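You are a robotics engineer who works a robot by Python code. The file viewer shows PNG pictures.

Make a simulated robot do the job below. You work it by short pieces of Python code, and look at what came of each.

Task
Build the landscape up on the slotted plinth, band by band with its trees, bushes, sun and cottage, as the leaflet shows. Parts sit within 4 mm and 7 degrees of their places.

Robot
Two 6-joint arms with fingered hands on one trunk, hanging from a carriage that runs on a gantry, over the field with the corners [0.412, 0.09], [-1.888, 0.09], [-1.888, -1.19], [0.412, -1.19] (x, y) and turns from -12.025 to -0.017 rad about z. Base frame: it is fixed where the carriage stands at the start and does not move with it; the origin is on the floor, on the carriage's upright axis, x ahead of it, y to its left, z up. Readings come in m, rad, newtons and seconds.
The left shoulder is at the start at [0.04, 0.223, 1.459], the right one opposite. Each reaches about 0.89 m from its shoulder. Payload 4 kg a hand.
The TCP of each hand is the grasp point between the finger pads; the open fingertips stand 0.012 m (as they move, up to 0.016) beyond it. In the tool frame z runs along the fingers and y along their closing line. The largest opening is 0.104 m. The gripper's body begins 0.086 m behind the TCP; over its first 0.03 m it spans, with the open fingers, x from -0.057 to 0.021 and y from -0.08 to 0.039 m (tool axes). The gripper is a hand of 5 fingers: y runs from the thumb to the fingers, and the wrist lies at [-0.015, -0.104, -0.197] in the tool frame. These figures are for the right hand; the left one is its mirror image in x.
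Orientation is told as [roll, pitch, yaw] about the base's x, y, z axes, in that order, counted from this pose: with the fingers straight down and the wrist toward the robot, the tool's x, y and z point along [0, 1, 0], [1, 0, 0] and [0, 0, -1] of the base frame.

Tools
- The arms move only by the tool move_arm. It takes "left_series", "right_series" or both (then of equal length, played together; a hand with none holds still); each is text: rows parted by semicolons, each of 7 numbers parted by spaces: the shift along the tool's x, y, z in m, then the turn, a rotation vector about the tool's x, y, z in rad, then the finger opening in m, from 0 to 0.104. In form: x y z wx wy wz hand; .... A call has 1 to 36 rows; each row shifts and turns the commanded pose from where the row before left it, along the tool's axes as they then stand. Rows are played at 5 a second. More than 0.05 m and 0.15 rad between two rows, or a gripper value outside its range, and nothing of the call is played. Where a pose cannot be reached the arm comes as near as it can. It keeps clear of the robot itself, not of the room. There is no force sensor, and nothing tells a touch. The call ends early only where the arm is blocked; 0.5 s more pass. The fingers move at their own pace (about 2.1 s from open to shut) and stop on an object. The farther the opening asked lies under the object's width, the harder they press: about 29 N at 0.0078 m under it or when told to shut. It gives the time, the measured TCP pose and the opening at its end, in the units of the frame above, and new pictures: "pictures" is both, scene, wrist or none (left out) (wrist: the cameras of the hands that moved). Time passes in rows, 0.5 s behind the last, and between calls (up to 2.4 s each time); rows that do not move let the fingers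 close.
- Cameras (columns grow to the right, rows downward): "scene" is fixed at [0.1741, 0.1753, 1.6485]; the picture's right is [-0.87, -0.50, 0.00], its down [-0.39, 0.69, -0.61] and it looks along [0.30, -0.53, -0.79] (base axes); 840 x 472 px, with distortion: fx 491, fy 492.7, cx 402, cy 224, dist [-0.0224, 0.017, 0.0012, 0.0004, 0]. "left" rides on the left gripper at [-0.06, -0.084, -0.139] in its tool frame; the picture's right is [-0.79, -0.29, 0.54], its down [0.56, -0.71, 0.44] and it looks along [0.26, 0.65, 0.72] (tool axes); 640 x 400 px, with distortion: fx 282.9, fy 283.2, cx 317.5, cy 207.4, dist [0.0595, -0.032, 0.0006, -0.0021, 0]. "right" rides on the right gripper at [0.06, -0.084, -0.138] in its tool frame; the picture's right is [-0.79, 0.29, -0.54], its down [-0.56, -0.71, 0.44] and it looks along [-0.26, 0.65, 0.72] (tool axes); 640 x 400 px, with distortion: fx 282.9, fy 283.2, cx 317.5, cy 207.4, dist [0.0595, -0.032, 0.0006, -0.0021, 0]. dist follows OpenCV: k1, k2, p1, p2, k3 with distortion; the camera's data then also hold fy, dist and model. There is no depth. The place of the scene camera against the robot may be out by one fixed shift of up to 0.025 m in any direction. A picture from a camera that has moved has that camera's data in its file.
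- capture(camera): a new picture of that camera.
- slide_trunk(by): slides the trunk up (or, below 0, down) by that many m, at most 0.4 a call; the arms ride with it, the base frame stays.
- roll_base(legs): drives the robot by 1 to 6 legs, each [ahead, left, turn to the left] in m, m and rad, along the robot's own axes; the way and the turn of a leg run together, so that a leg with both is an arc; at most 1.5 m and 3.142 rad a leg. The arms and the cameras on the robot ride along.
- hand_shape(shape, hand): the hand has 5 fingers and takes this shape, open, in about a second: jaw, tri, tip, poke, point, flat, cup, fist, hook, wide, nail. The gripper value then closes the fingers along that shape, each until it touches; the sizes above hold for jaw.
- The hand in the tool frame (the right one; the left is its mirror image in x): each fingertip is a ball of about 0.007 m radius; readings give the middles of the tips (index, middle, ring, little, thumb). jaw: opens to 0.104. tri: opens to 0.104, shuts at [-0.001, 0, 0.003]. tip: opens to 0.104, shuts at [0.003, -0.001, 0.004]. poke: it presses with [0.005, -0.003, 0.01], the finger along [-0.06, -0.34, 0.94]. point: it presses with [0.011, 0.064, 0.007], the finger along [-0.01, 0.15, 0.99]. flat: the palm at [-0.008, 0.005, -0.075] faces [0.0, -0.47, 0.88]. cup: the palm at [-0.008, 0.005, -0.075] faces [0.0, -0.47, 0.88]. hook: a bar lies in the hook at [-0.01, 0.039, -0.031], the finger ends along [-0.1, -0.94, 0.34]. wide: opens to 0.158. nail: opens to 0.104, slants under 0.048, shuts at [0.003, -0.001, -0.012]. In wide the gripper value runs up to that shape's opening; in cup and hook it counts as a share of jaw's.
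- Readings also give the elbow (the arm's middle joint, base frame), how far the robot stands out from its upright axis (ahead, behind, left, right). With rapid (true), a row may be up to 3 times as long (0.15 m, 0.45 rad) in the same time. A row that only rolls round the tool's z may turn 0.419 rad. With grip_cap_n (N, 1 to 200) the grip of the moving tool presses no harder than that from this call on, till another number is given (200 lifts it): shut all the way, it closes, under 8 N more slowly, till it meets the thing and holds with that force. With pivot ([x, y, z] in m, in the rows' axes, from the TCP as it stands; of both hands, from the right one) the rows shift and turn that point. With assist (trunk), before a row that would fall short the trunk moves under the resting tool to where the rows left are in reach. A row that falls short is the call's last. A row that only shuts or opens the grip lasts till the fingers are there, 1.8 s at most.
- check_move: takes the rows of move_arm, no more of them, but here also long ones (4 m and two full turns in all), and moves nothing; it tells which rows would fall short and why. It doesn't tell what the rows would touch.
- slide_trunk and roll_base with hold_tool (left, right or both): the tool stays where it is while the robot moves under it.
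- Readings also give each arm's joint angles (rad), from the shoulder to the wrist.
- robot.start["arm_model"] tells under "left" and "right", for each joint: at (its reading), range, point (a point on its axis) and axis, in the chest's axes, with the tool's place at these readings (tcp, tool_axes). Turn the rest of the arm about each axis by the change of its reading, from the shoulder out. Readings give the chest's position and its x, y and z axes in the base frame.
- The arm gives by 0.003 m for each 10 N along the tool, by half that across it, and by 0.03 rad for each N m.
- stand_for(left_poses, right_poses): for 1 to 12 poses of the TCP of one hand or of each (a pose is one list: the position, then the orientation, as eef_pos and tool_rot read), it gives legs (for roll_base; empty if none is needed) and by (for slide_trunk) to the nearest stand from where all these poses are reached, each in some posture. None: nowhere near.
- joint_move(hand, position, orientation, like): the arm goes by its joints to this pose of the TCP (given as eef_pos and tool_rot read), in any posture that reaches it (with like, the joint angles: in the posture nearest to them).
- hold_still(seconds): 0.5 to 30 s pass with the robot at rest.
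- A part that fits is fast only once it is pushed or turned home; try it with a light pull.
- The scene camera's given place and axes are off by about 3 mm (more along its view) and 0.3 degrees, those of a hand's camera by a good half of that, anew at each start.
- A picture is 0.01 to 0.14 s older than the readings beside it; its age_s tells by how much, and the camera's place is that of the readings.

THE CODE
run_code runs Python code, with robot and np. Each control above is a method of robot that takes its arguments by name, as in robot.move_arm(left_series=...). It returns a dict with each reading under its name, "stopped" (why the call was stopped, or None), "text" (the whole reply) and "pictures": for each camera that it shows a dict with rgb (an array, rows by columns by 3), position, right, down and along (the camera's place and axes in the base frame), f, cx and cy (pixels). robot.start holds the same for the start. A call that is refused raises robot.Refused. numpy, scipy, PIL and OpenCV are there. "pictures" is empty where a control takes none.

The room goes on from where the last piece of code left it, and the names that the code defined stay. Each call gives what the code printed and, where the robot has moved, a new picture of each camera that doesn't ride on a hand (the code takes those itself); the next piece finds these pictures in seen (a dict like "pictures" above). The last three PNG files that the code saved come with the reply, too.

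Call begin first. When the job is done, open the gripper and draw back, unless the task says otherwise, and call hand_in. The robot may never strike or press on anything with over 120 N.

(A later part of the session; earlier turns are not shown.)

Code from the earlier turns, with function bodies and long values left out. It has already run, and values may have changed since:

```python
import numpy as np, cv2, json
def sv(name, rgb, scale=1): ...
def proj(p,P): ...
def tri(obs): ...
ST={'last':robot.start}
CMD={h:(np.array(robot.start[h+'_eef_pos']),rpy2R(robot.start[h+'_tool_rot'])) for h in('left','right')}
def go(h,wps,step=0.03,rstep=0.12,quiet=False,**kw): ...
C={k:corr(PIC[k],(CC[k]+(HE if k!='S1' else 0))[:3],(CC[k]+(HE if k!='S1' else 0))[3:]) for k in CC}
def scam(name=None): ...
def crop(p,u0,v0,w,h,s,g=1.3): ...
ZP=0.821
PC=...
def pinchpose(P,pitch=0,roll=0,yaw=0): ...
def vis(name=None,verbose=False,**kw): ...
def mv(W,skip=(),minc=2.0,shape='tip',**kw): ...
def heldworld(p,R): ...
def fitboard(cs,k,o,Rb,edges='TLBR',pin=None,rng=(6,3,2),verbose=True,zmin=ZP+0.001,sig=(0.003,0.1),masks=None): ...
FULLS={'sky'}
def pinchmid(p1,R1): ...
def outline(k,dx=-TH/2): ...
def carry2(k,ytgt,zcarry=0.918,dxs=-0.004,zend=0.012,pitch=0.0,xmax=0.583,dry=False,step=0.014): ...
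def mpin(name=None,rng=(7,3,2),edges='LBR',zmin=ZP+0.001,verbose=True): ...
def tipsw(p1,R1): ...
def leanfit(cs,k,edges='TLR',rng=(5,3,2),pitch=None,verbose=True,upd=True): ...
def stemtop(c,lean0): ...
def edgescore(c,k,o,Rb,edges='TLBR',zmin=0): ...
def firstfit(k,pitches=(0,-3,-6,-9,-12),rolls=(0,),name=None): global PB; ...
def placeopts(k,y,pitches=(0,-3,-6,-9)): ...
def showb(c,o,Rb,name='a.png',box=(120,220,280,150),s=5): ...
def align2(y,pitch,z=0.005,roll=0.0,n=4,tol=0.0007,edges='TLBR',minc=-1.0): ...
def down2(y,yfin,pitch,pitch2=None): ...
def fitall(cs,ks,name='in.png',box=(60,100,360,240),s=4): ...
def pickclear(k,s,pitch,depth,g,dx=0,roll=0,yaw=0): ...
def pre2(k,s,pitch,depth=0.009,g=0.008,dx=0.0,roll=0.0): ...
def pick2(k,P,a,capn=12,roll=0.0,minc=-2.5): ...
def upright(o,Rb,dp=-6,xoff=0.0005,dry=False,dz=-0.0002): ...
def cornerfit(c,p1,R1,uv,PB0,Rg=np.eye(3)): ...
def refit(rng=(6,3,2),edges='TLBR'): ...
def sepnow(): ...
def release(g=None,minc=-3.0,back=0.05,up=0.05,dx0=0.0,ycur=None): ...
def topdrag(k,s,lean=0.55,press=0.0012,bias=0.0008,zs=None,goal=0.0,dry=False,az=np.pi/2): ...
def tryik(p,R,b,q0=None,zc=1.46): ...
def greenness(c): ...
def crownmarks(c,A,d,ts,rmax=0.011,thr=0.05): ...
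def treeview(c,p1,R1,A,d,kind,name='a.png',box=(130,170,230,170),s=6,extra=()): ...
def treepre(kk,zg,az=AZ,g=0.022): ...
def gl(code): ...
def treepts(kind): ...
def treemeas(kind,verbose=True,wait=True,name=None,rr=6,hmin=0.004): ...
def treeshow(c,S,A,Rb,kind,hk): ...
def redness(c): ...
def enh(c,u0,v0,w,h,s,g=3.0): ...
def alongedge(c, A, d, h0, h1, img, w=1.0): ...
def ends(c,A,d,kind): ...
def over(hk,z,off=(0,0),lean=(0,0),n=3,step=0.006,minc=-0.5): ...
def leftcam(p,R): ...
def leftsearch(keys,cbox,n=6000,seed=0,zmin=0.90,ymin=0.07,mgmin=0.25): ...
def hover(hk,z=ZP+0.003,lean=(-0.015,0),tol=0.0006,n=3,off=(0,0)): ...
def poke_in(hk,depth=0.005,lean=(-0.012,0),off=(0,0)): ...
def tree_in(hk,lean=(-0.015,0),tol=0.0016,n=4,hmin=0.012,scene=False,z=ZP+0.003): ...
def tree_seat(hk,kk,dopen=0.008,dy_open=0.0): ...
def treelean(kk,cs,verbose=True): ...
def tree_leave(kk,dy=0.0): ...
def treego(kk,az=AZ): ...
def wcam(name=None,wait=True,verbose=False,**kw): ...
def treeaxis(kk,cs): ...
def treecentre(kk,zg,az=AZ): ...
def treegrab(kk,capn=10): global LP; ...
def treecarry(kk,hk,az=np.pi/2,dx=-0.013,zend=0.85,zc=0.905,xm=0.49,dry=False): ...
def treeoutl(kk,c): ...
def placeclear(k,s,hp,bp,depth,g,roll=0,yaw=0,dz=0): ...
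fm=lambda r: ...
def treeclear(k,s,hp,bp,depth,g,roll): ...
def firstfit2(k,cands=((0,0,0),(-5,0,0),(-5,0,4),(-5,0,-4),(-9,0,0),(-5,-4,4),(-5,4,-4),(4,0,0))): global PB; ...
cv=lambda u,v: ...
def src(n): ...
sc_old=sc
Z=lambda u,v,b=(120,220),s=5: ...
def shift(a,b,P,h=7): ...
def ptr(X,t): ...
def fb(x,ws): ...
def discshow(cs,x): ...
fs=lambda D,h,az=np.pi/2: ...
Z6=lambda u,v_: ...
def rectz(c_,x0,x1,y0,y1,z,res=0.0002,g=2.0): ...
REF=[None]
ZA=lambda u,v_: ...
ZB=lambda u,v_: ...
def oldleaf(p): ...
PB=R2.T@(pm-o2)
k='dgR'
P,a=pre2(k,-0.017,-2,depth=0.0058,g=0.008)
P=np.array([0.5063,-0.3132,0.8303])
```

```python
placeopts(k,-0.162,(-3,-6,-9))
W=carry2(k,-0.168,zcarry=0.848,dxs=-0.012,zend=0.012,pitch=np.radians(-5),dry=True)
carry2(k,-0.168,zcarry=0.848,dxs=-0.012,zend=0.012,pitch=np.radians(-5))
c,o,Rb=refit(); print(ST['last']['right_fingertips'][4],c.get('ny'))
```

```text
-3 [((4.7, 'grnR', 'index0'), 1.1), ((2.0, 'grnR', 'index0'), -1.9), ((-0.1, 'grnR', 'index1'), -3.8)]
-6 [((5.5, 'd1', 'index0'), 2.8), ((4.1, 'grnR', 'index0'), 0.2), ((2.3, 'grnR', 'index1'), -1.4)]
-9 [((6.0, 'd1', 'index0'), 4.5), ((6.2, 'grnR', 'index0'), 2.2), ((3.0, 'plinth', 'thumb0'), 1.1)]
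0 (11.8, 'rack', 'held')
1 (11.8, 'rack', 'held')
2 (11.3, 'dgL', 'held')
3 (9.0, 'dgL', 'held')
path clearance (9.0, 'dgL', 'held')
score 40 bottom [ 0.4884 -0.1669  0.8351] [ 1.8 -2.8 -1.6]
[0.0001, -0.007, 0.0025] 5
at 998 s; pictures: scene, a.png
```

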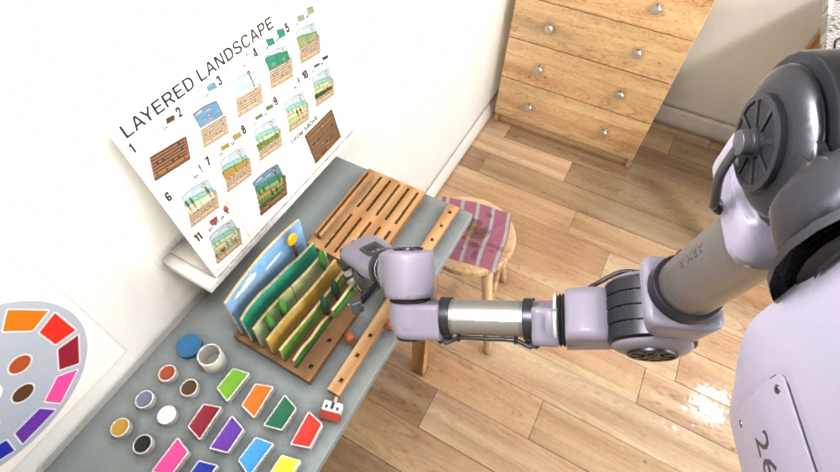

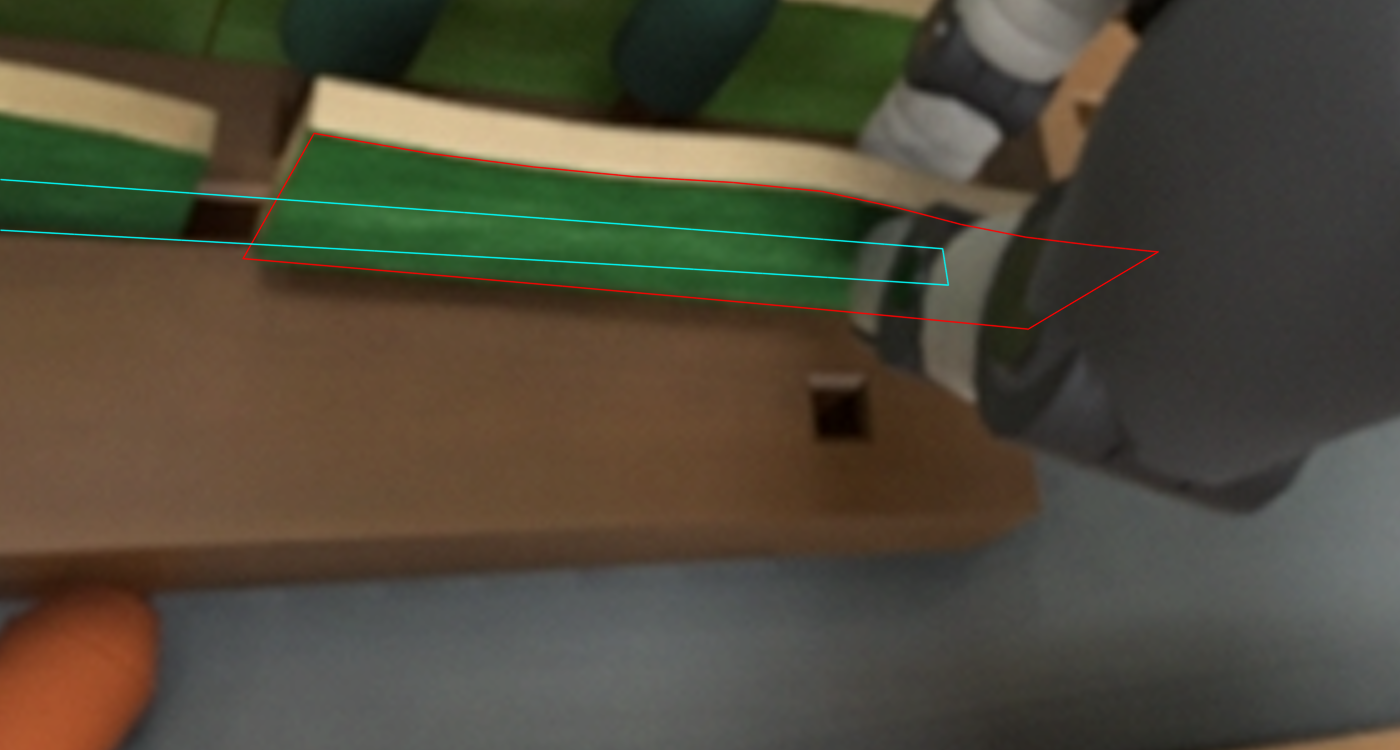

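```python
FULLS.add('dg'); c=wcam(verbose=True); leanfit([c],'dgL',edges='TR')
c,o,Rb=align2(-0.1655,-6,z=0.0045,minc=-1.5); leanfit([c],'dgL',edges='TR')
```

```text
loc: leaf 8 holes ['cot', 'b2'] slots 0 corr [-0.6  0.1 -0.5  0.7  0.2  0.4] rms 0.17 None
  fit dgL {'T': (14, -0.06), 'R': (4, 0.01)} out 2
  bottom [ 0.4991 -0.0626  0.809 ] rpy deg [-0.  -0.5  0. ] shift [-0.  -0.7  0. ]
  BL [ 0.4896 -0.1171  0.8369] BR [ 0.4871 -0.2164  0.8333] lag [-0.1  0.  -0.1] thumb [0.0001, -0.007, 0.0025]
  err mm [-10.7  -1.2   9.6] deg [ 2.2  3.1 -1.4]
  clearance (1.7, 'dgL', 'held')
  BL [ 0.499  -0.1154  0.8244] BR [ 0.4972 -0.2147  0.827 ] lag [-1.3  1.3  0.6] thumb [0.0001, -0.007, 0.0025]
  err mm [-0.9  0.5  0.2] deg [-1.5  0.3 -1. ]
  clearance (1.3, 'dgL', 'held')
  BL [ 0.4999 -0.1165  0.8245] BR [ 0.4995 -0.2159  0.8252] lag [ 0.7 -0.5 -0.5] thumb [0.0001, -0.007, 0.0025]
  err mm [ 0.7 -0.7 -0.7] deg [-0.4  0.1 -0.2]
  fit dgL {'T': (14, 0.02), 'R': (4, -0.08)} out 0
  bottom [ 0.4991 -0.0627  0.809 ] rpy deg [ 0.  -0.3  0. ] shift [ 0.  -0.8  0. ]
at 1002 s; pictures: scene, a.png
```

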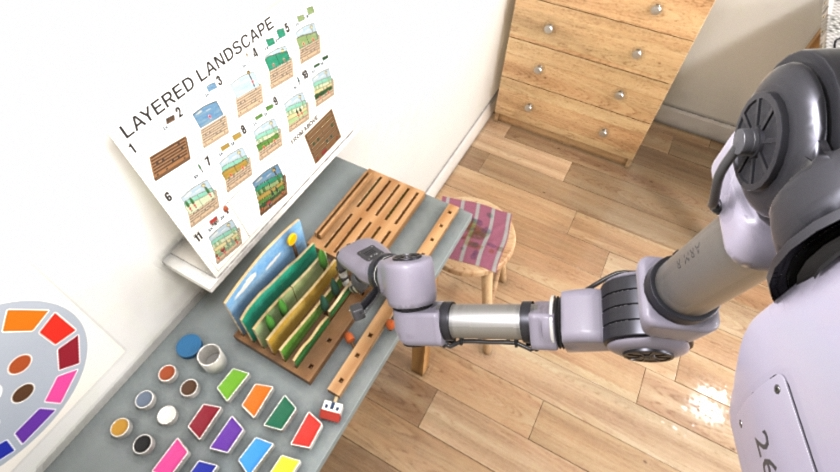

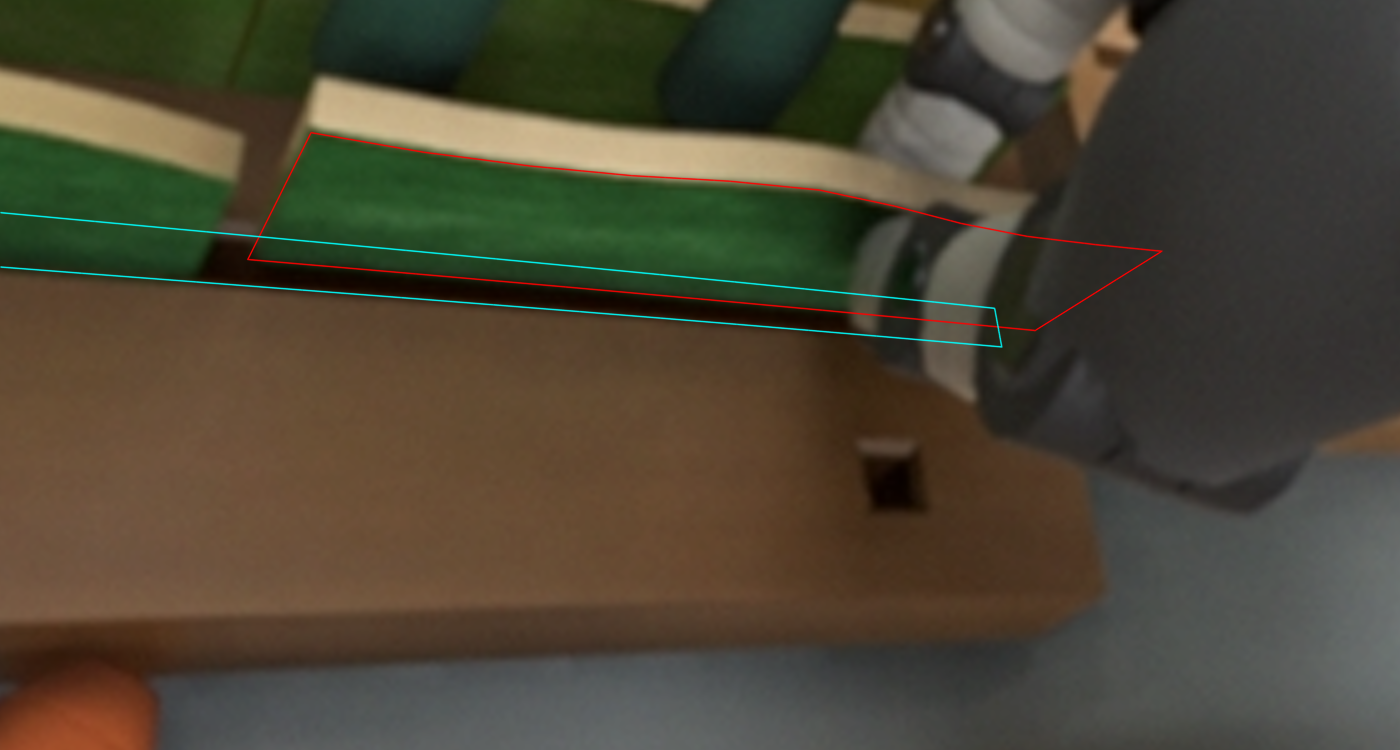

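```python
c,o,Rb=mpin(edges='TLBR',rng=(4,3,2)); c,o,Rb=enter(-0.162,-5.5)
```

```text
fit dgR {'T': (13, -0.02), 'L': (7, -0.06), 'B': (19, -0.01), 'R': (0, None)} out 0
  bottom [ 0.4997 -0.166   0.8249] rpy deg [-0.2 -6.  -0.1] shift [0.6 0.5 0.2]
  BL [ 0.4998 -0.1163  0.8248] BR [ 0.4995 -0.2157  0.8251] lag [-0.   0.1  0. ] thumb [0.0001, -0.007, 0.0025]
  fit dgR {'T': (13, -0.06), 'L': (6, 0.03), 'R': (0, None)} out 0
  bottom [ 0.4986 -0.1631  0.818 ] rpy deg [-1.3 -5.3 -0.6] shift [0.2 0.  0.3]
  BL [ 0.4993 -0.1134  0.8169] BR [ 0.498  -0.2128  0.8191] lag [-0.2 -0.1  1.4] thumb moved [0. 0. 0.]
at 1005 s; pictures: scene, a.png
```

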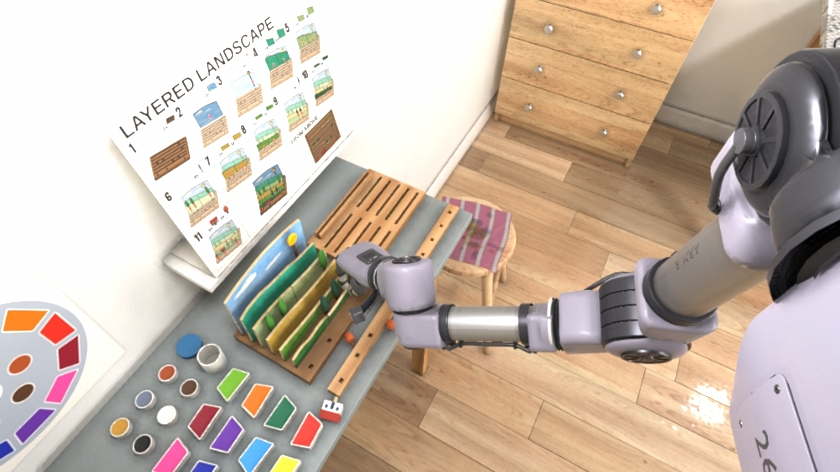

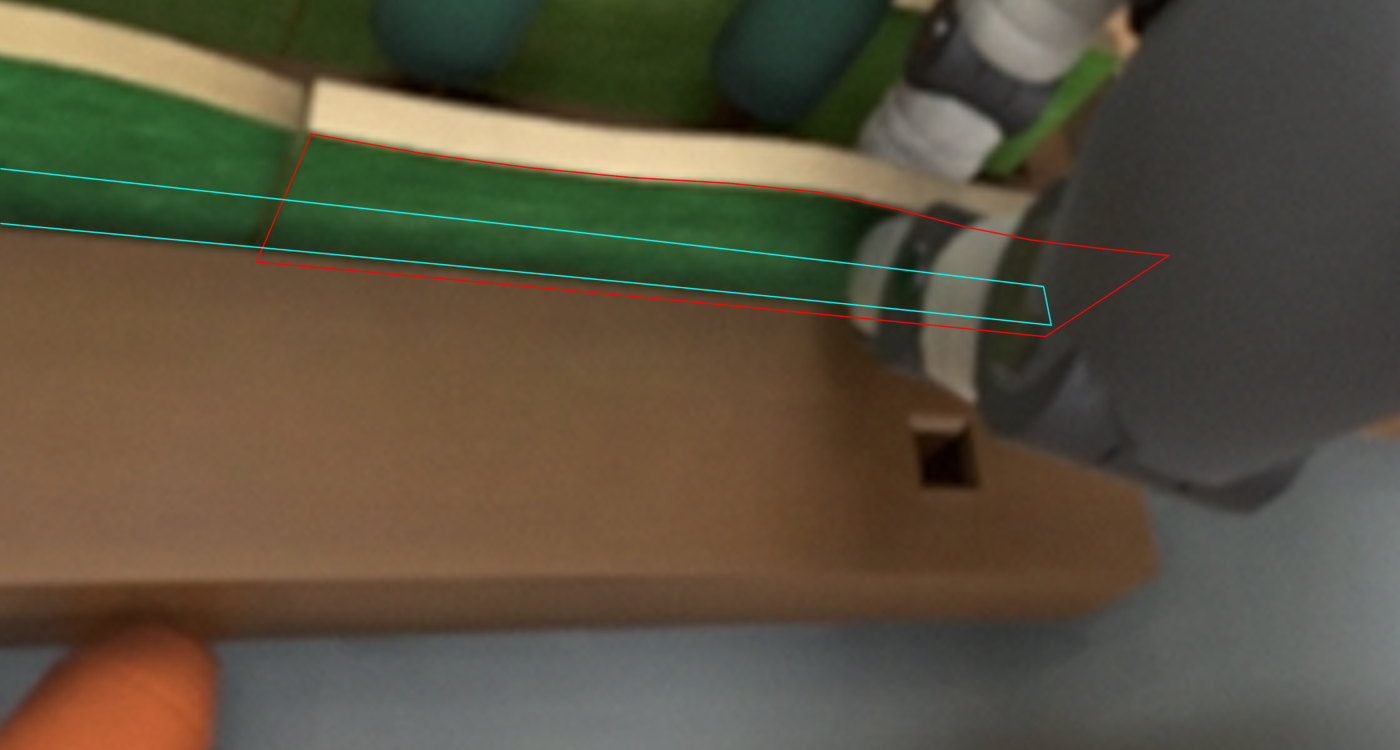

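```python
p,R=CMD['right']; o0,Rb0=heldworld(p,R); uTL=proj(c,o+Rb@outline(k)[0])[0]
go('right',[(p+[0,0.0006,-0.004],None,None,4)],quiet=True); pc=CMD['right'][0].copy(); c,(p1,R1)=vis(); o0,Rb0=heldworld(p1,R1); pm=pinchmid(p1,R1)
o,Rb=fitboard([c],k,pm-Rb0@PB,Rb0,pin=pm,edges='TL',rng=(4,2,2),sigv=(0.0007,0.001,0.001,0.05,0.03,0.005),zmin=ZP+0.003); print('lag',np.round((p1-pc)*1000,1),'TL moved',proj(c,o+Rb@outline(k)[0])[0]-uTL,o0); CMD['right']=(p1,R1); showb(c,o,Rb)
```

```text
fit dgR {'T': (13, 0.05), 'L': (5, -0.05)} out 0
  bottom [ 0.4996 -0.1629  0.8142] rpy deg [ 0.5 -5.4  0.2] shift [0.1 0.6 0. ]
lag [ 1.  -1.5  0.2] TL moved [ 0.2677 -0.1128] [ 0.4998 -0.1629  0.8147]
at 1006 s; pictures: scene, a.png
```

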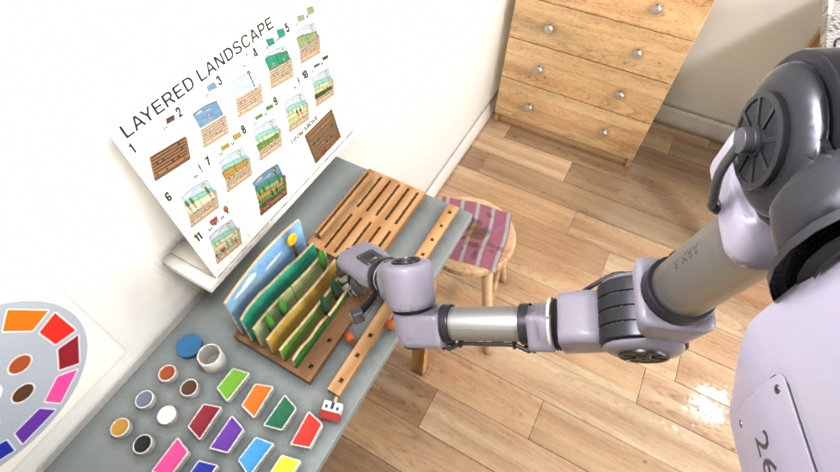

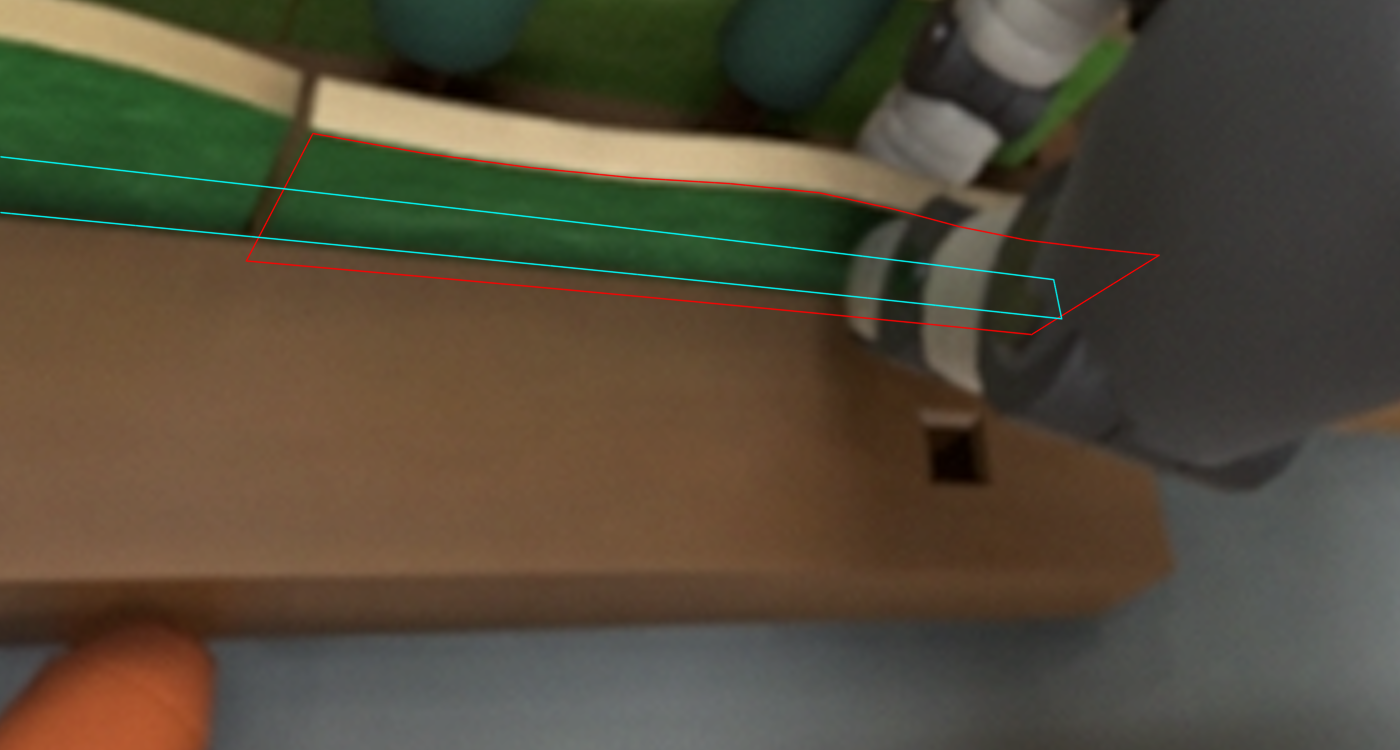

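```python
o[0]=0.4993; o[1]=-0.1625; upright(o,Rb,dp=-5,xoff=-0.0012,dz=-0.005,dry=True); c,o,Rb=upright(o,Rb,dp=-5,xoff=-0.0012,dz=-0.005); p1,R1=CMD['right']; print(pinchmid(p1,R1),PB,tipsw(p1,R1))
```

```text
dx 0.8 [(2.3, 'plinth', 'thumb0'), (3.7, 'grnR', 'index1')] [(-0.4, 'grnR', 'index0'), (0.7, 'plinth', 'thumb0')]
dx 0.8 [(2.3, 'plinth', 'thumb0'), (3.7, 'grnR', 'index1')] [(-0.4, 'grnR', 'index0'), (0.7, 'plinth', 'thumb0')]
lag [-0.1  1.5 -0.2]
  fit dgR {'T': (11, 0.22), 'L': (1, -0.02), 'R': (0, None)} out 1
  bottom [ 0.499  -0.1625  0.809 ] rpy deg [ 0.   0.2 -0. ] shift [ 0. -0.  0.]
[ 0.4985 -0.1789  0.8335] [ 0.0008 -0.0169  0.0242] [[ 0.5057 -0.179   0.8348]
 [ 0.4914 -0.1787  0.8322]]
at 1008 s; pictures: scene, a.png
```

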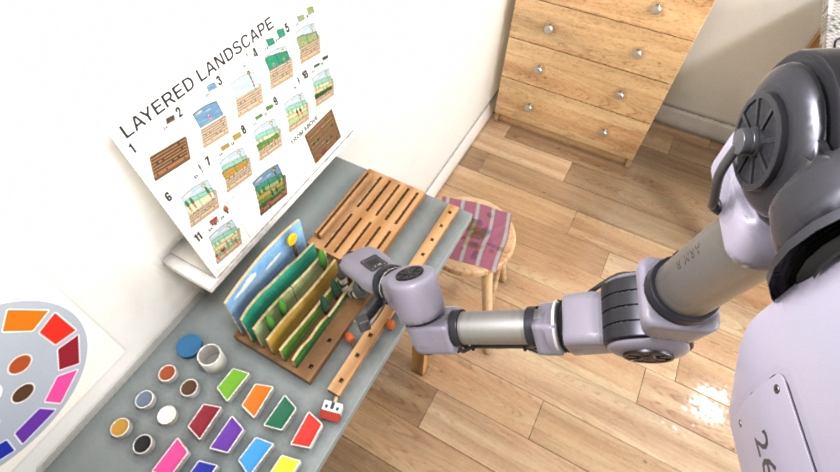

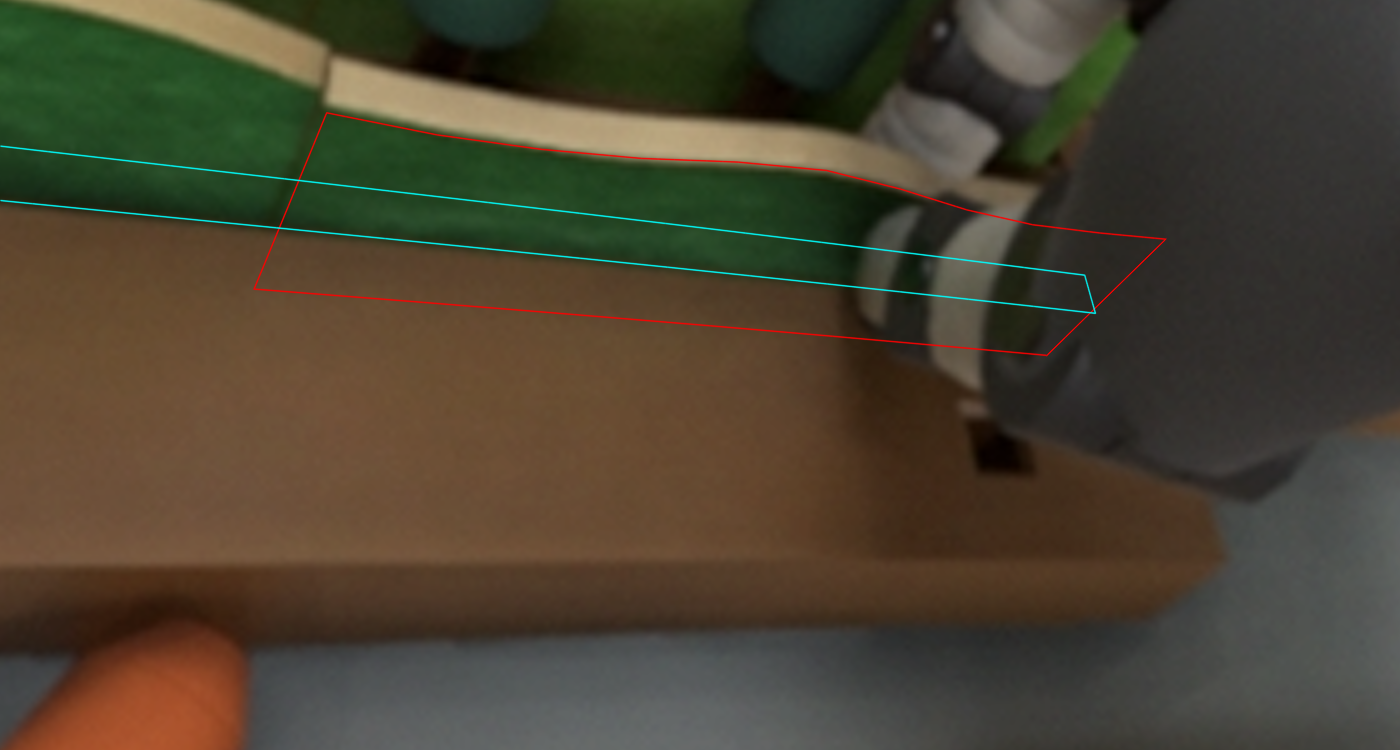

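```python
c=release(g=0.0092)
```

```text
reading 0.0011 sep 0.0146 open to 0.0092
sep 0.0229 tips [[ 0.5093 -0.1815  0.8344]
 [ 0.4871 -0.1783  0.8303]] 0.0088
  fit dgR {'T': (10, 0.15), 'L': (2, 0.01), 'R': (0, None)} out 2
  bottom [ 0.4989 -0.1627  0.8091] rpy deg [ 0.   1.4 -0. ] shift [ 0.  -0.2  0.1]
path clearance (-2.2, 'grnR', 'index0')
  fit dgR {'T': (13, 0.12), 'L': (0, -2.1), 'R': (0, None)} out 2
  bottom [ 0.499  -0.1622  0.8104] rpy deg [ 0.   1.3 -0. ] shift [0.  0.4 1.4]
path clearance (0.2, 'grnR', 'index0')
path clearance (7.9, 'd1', 'index0')
  fit grnL {'T': (24, 0.08), 'L': (0, None), 'R': (1, -0.82)} out 1
  bottom [ 0.5228 -0.0614  0.8091] rpy deg [-0.   0.8  0. ] shift [0.  0.1 0.1]
  fit grnR {'T': (19, 0.01), 'L': (2, -0.17), 'R': (0, None)} out 0
  bottom [ 0.5227 -0.1611  0.8091] rpy deg [ 0.   2.3 -0. ] shift [0.  0.8 0. ]
  fit dgL {'T': (20, -0.01), 'L': (0, None), 'R': (1, 0.14)} out 1
  bottom [ 0.4987 -0.0617  0.8091] rpy deg [-0.  3.  0.] shift [0.  0.2 0. ]
  fit dgR {'T': (23, 0.01), 'L': (0, None), 'R': (0, None)} out 1
  bottom [ 0.4987 -0.1625  0.8091] rpy deg [ 0.   3.4 -0. ] shift [ 0.  -0.   0.1]
at 1016 s; pictures: scene, in.png
```

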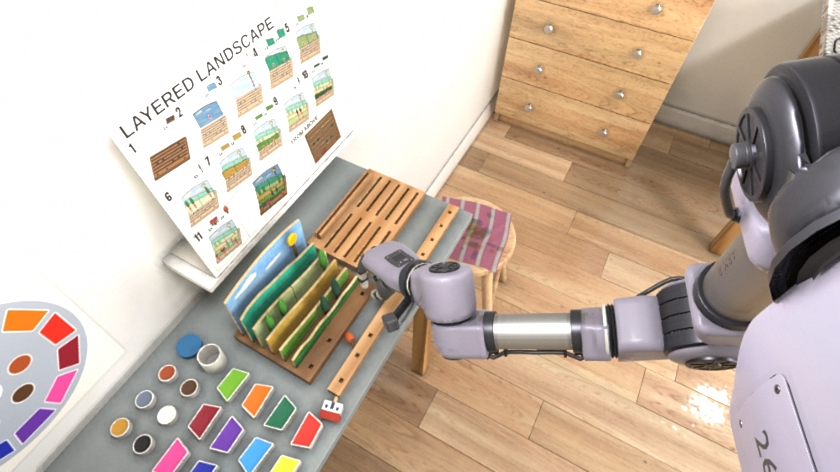

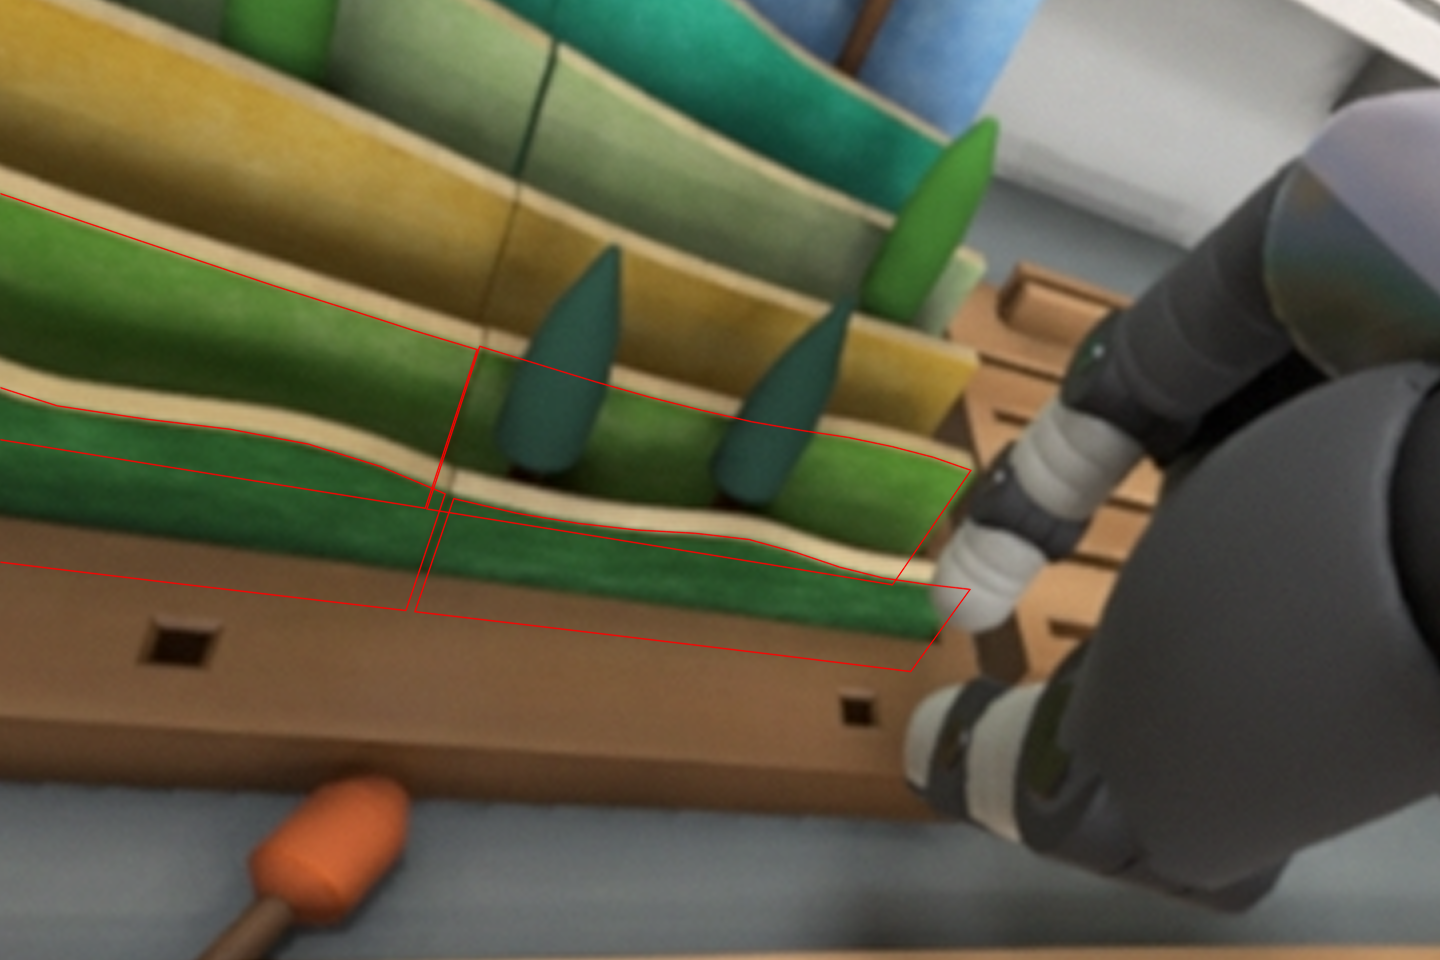

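```python
REF[0]=None
V={}
for n,P_,pt,yw in (('sA',[0.395,-0.215,0.90],10,0),('sB',[0.41,-0.15,0.91],15,0)):
    try:
        mv([pinchpose(P_,np.radians(pt),0,np.radians(yw))],quiet=True); V[n]=wcam(n,verbose=True)
    except RuntimeError as e: print(n,e)
for n,f_ in zip(V,('a.png','b.png')): sv(f_,crop(V[n],0,0,640,400,2,1.2))
```

```text
path clearance (51.8, 'd1', 'index0')
loc: leaf 0 holes ['cot', 'b2'] slots 0 corr [ 0.3  1.3 -0.2 -1.2  0.1  0. ] rms 0.12 None
path clearance (74.1, 'strip', 'index0')
loc: leaf 0 holes ['b1', 'cot', 'b2'] slots 0 corr [ 0.5  0.9  0.2 -0.5  0.3 -0.6] rms 0.13 None
at 1019 s; pictures: scene, a.png, b.png
```

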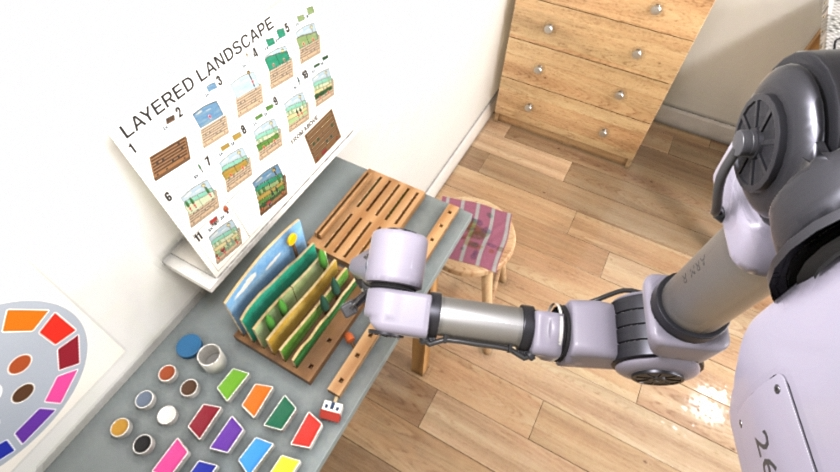

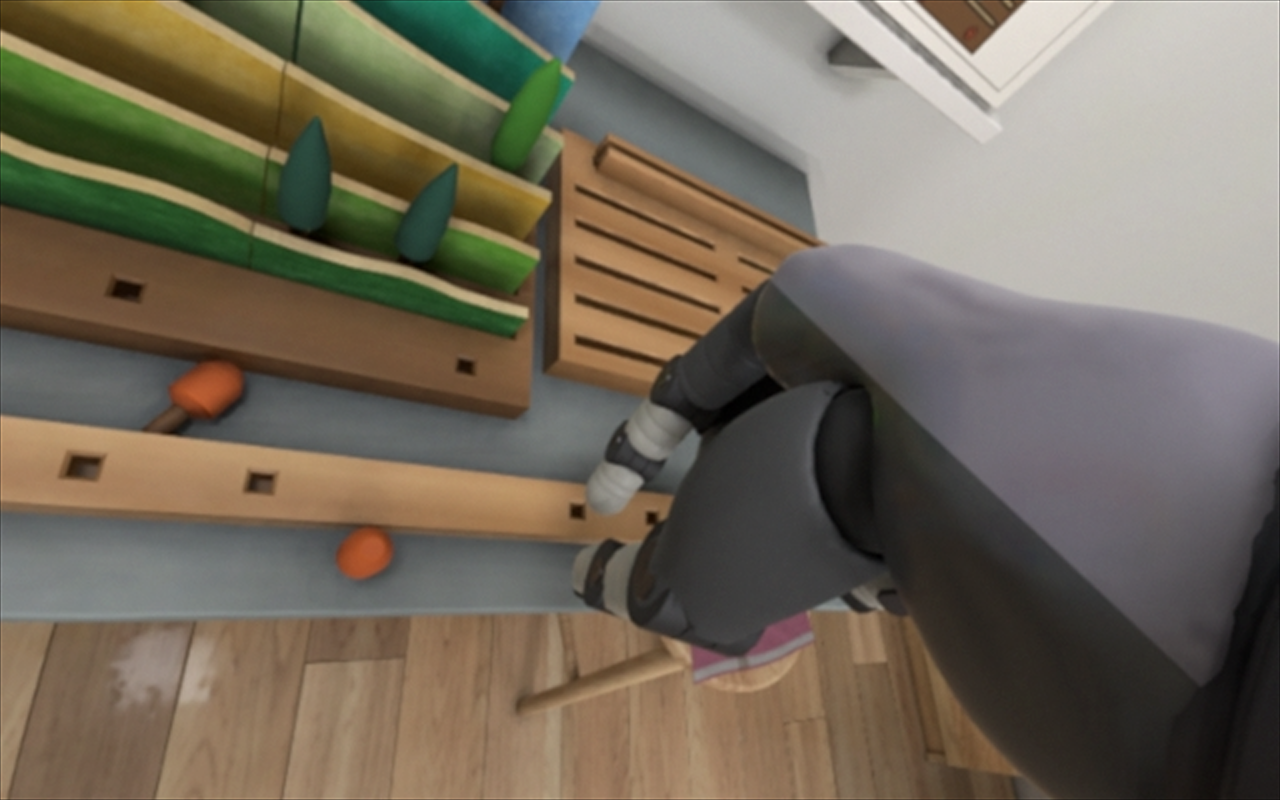

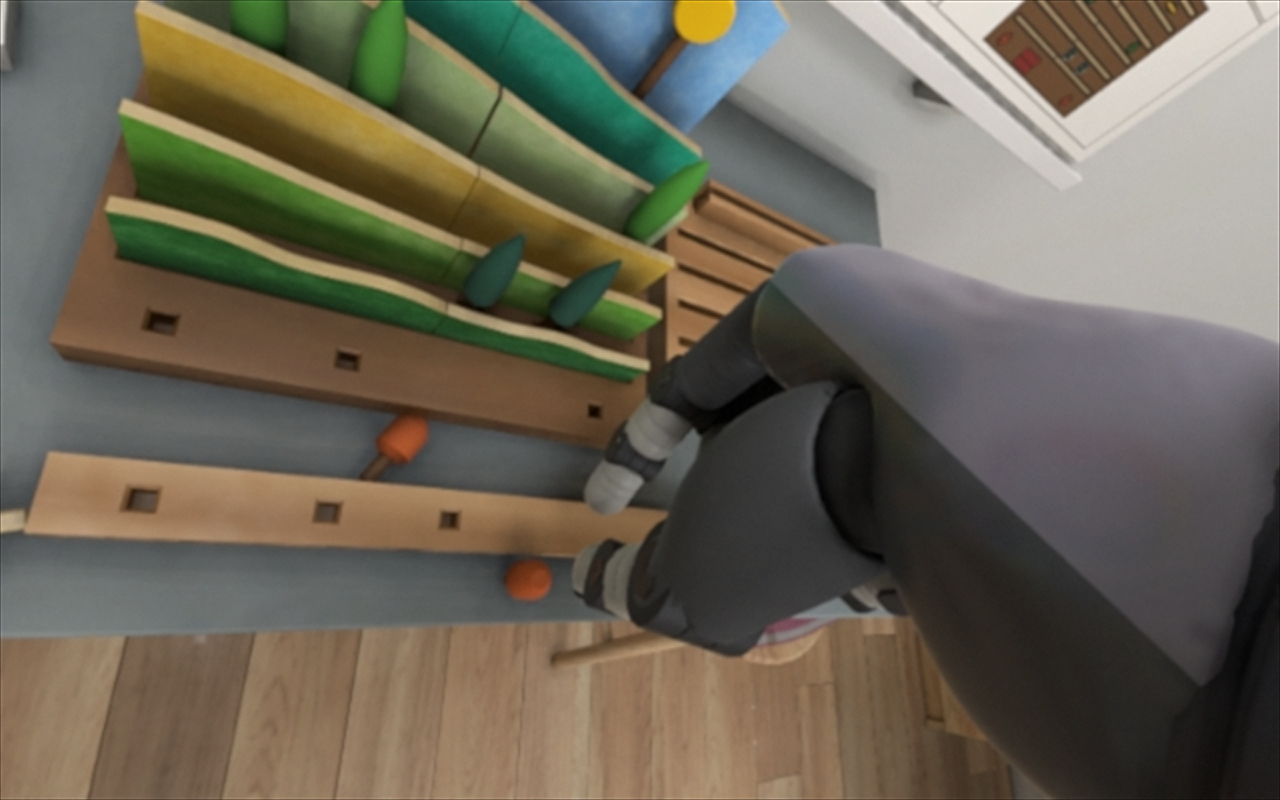

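```python
for n,P_,pt,yw in (('sC',[0.41,-0.28,0.885],22,0),('sD',[0.42,-0.07,0.895],15,0),('sE',[0.41,-0.04,0.88],5,25)):
    try:
        mv([pinchpose(P_,np.radians(pt),0,np.radians(yw))],quiet=True); V[n]=wcam(n,verbose=True)
    except RuntimeError as e: print(n,e)
for n,f_ in zip(('sC','sD','sE'),('a.png','b.png','c.png')):
    if n in V: sv(f_,crop(V[n],0,0,640,400,2,1.2))
```

```text
path clearance (55.9, 'strip', 'index0')
loc: leaf 0 holes ['b2'] slots 0 corr [-0.1  0.5  0.  -0.3 -0.  -0.2] rms 0.02 None
  (few marks and no near fix)
path clearance (56.1, 'strip', 'index0')
loc: leaf 0 holes ['b1', 'cot'] slots 0 corr [ 0.   0.2 -0.2 -0.   0.  -0.2] rms 0.05 None
path clearance (54.7, 'strip', 'index0')
loc: leaf 6 holes ['b1'] slots 0 corr [ 0.2 -0.9 -0.3  0.5  0.4  1.9] rms 0.09 None
at 1025 s; pictures: scene, a.png, b.png, c.png
```

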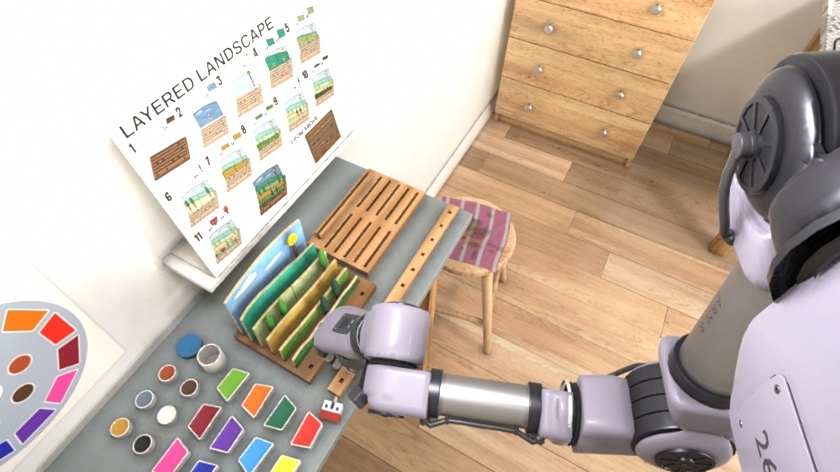

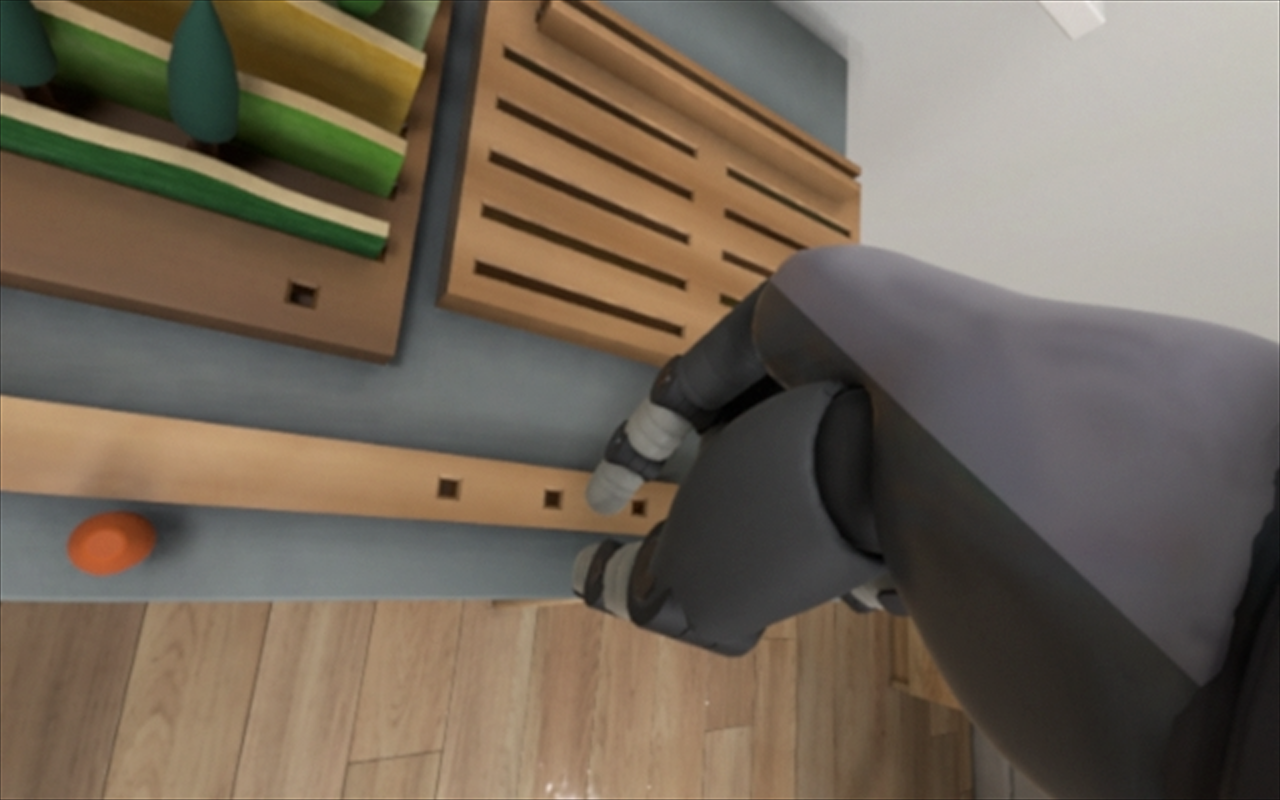

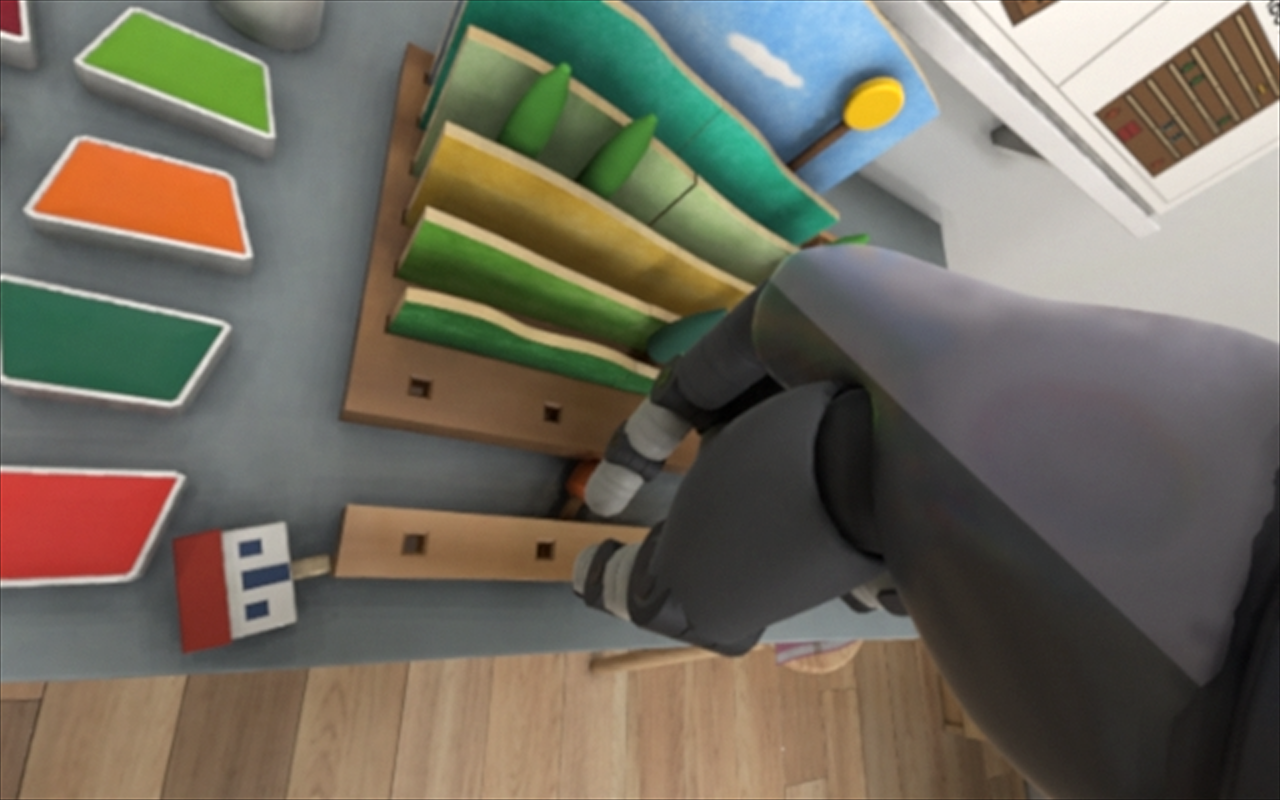

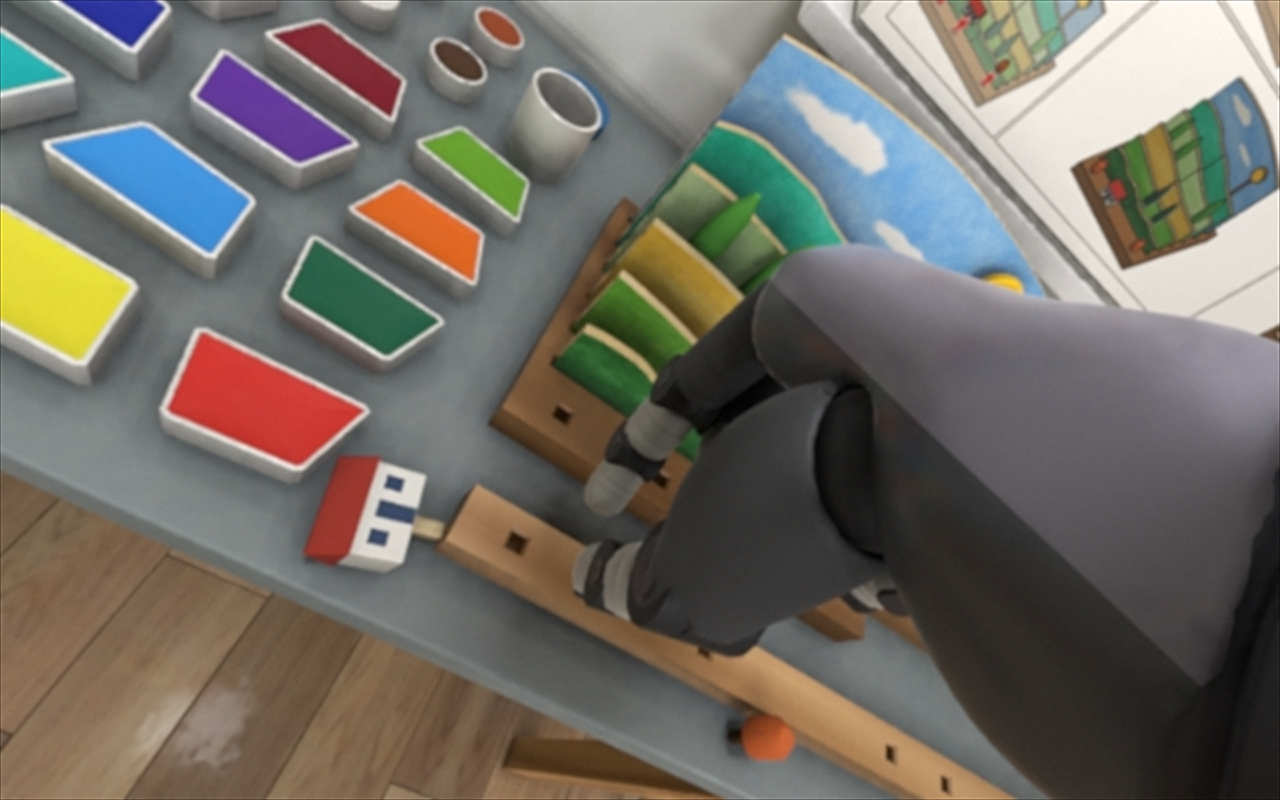

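```python
H2=lambda u,v_: np.array([u/2,v_/2])-0.5
print('bush2',tri([(V['sA'],H2(365,553)),(V['sB'],H2(528,580)),(V['sC'],H2(112,543)),(V['sE'],H2(768,737))]))
print('bush1',tri([(V['sA'],H2(207,390)),(V['sB'],H2(403,438))]))
ims=[]
for n,(u,v_) in (('sA',(365,553)),('sB',(528,580)),('sC',(112,543)),('sE',(768,737))): ims.append(crop(V[n],int(u/2)-30,min(int(v_/2)-30,340),60,60,6,1.4))
S=scam(); ims2=[crop(V['sA'],70,170,60,60,6,1.4),crop(V['sB'],168,192,60,60,6,1.4),crop(C['trA'],110,195,60,60,6,1.4),crop(sc_old,376,310,30,30,12,1.0)]
sv('a.png',np.vstack([np.hstack(ims),np.hstack(ims2)]))
sv('b.png',np.hstack([crop(V['sD'],70,225,120,110,6,1.3),crop(V['sE'],130,195,120,110,6,1.3)]))
```

```text
bush2 (array([ 0.3966, -0.1629,  0.824 ]), [array([-0.3, -0.1]), array([ 0.6, -0.2]), array([-0.3, -0.1]), array([-0.3,  0.3])])
bush1 (array([ 0.4524, -0.1083,  0.808 ]), [array([ 0.3, -0.3]), array([-0.2,  0.2])])
at 1025 s; pictures: a.png, b.png
```

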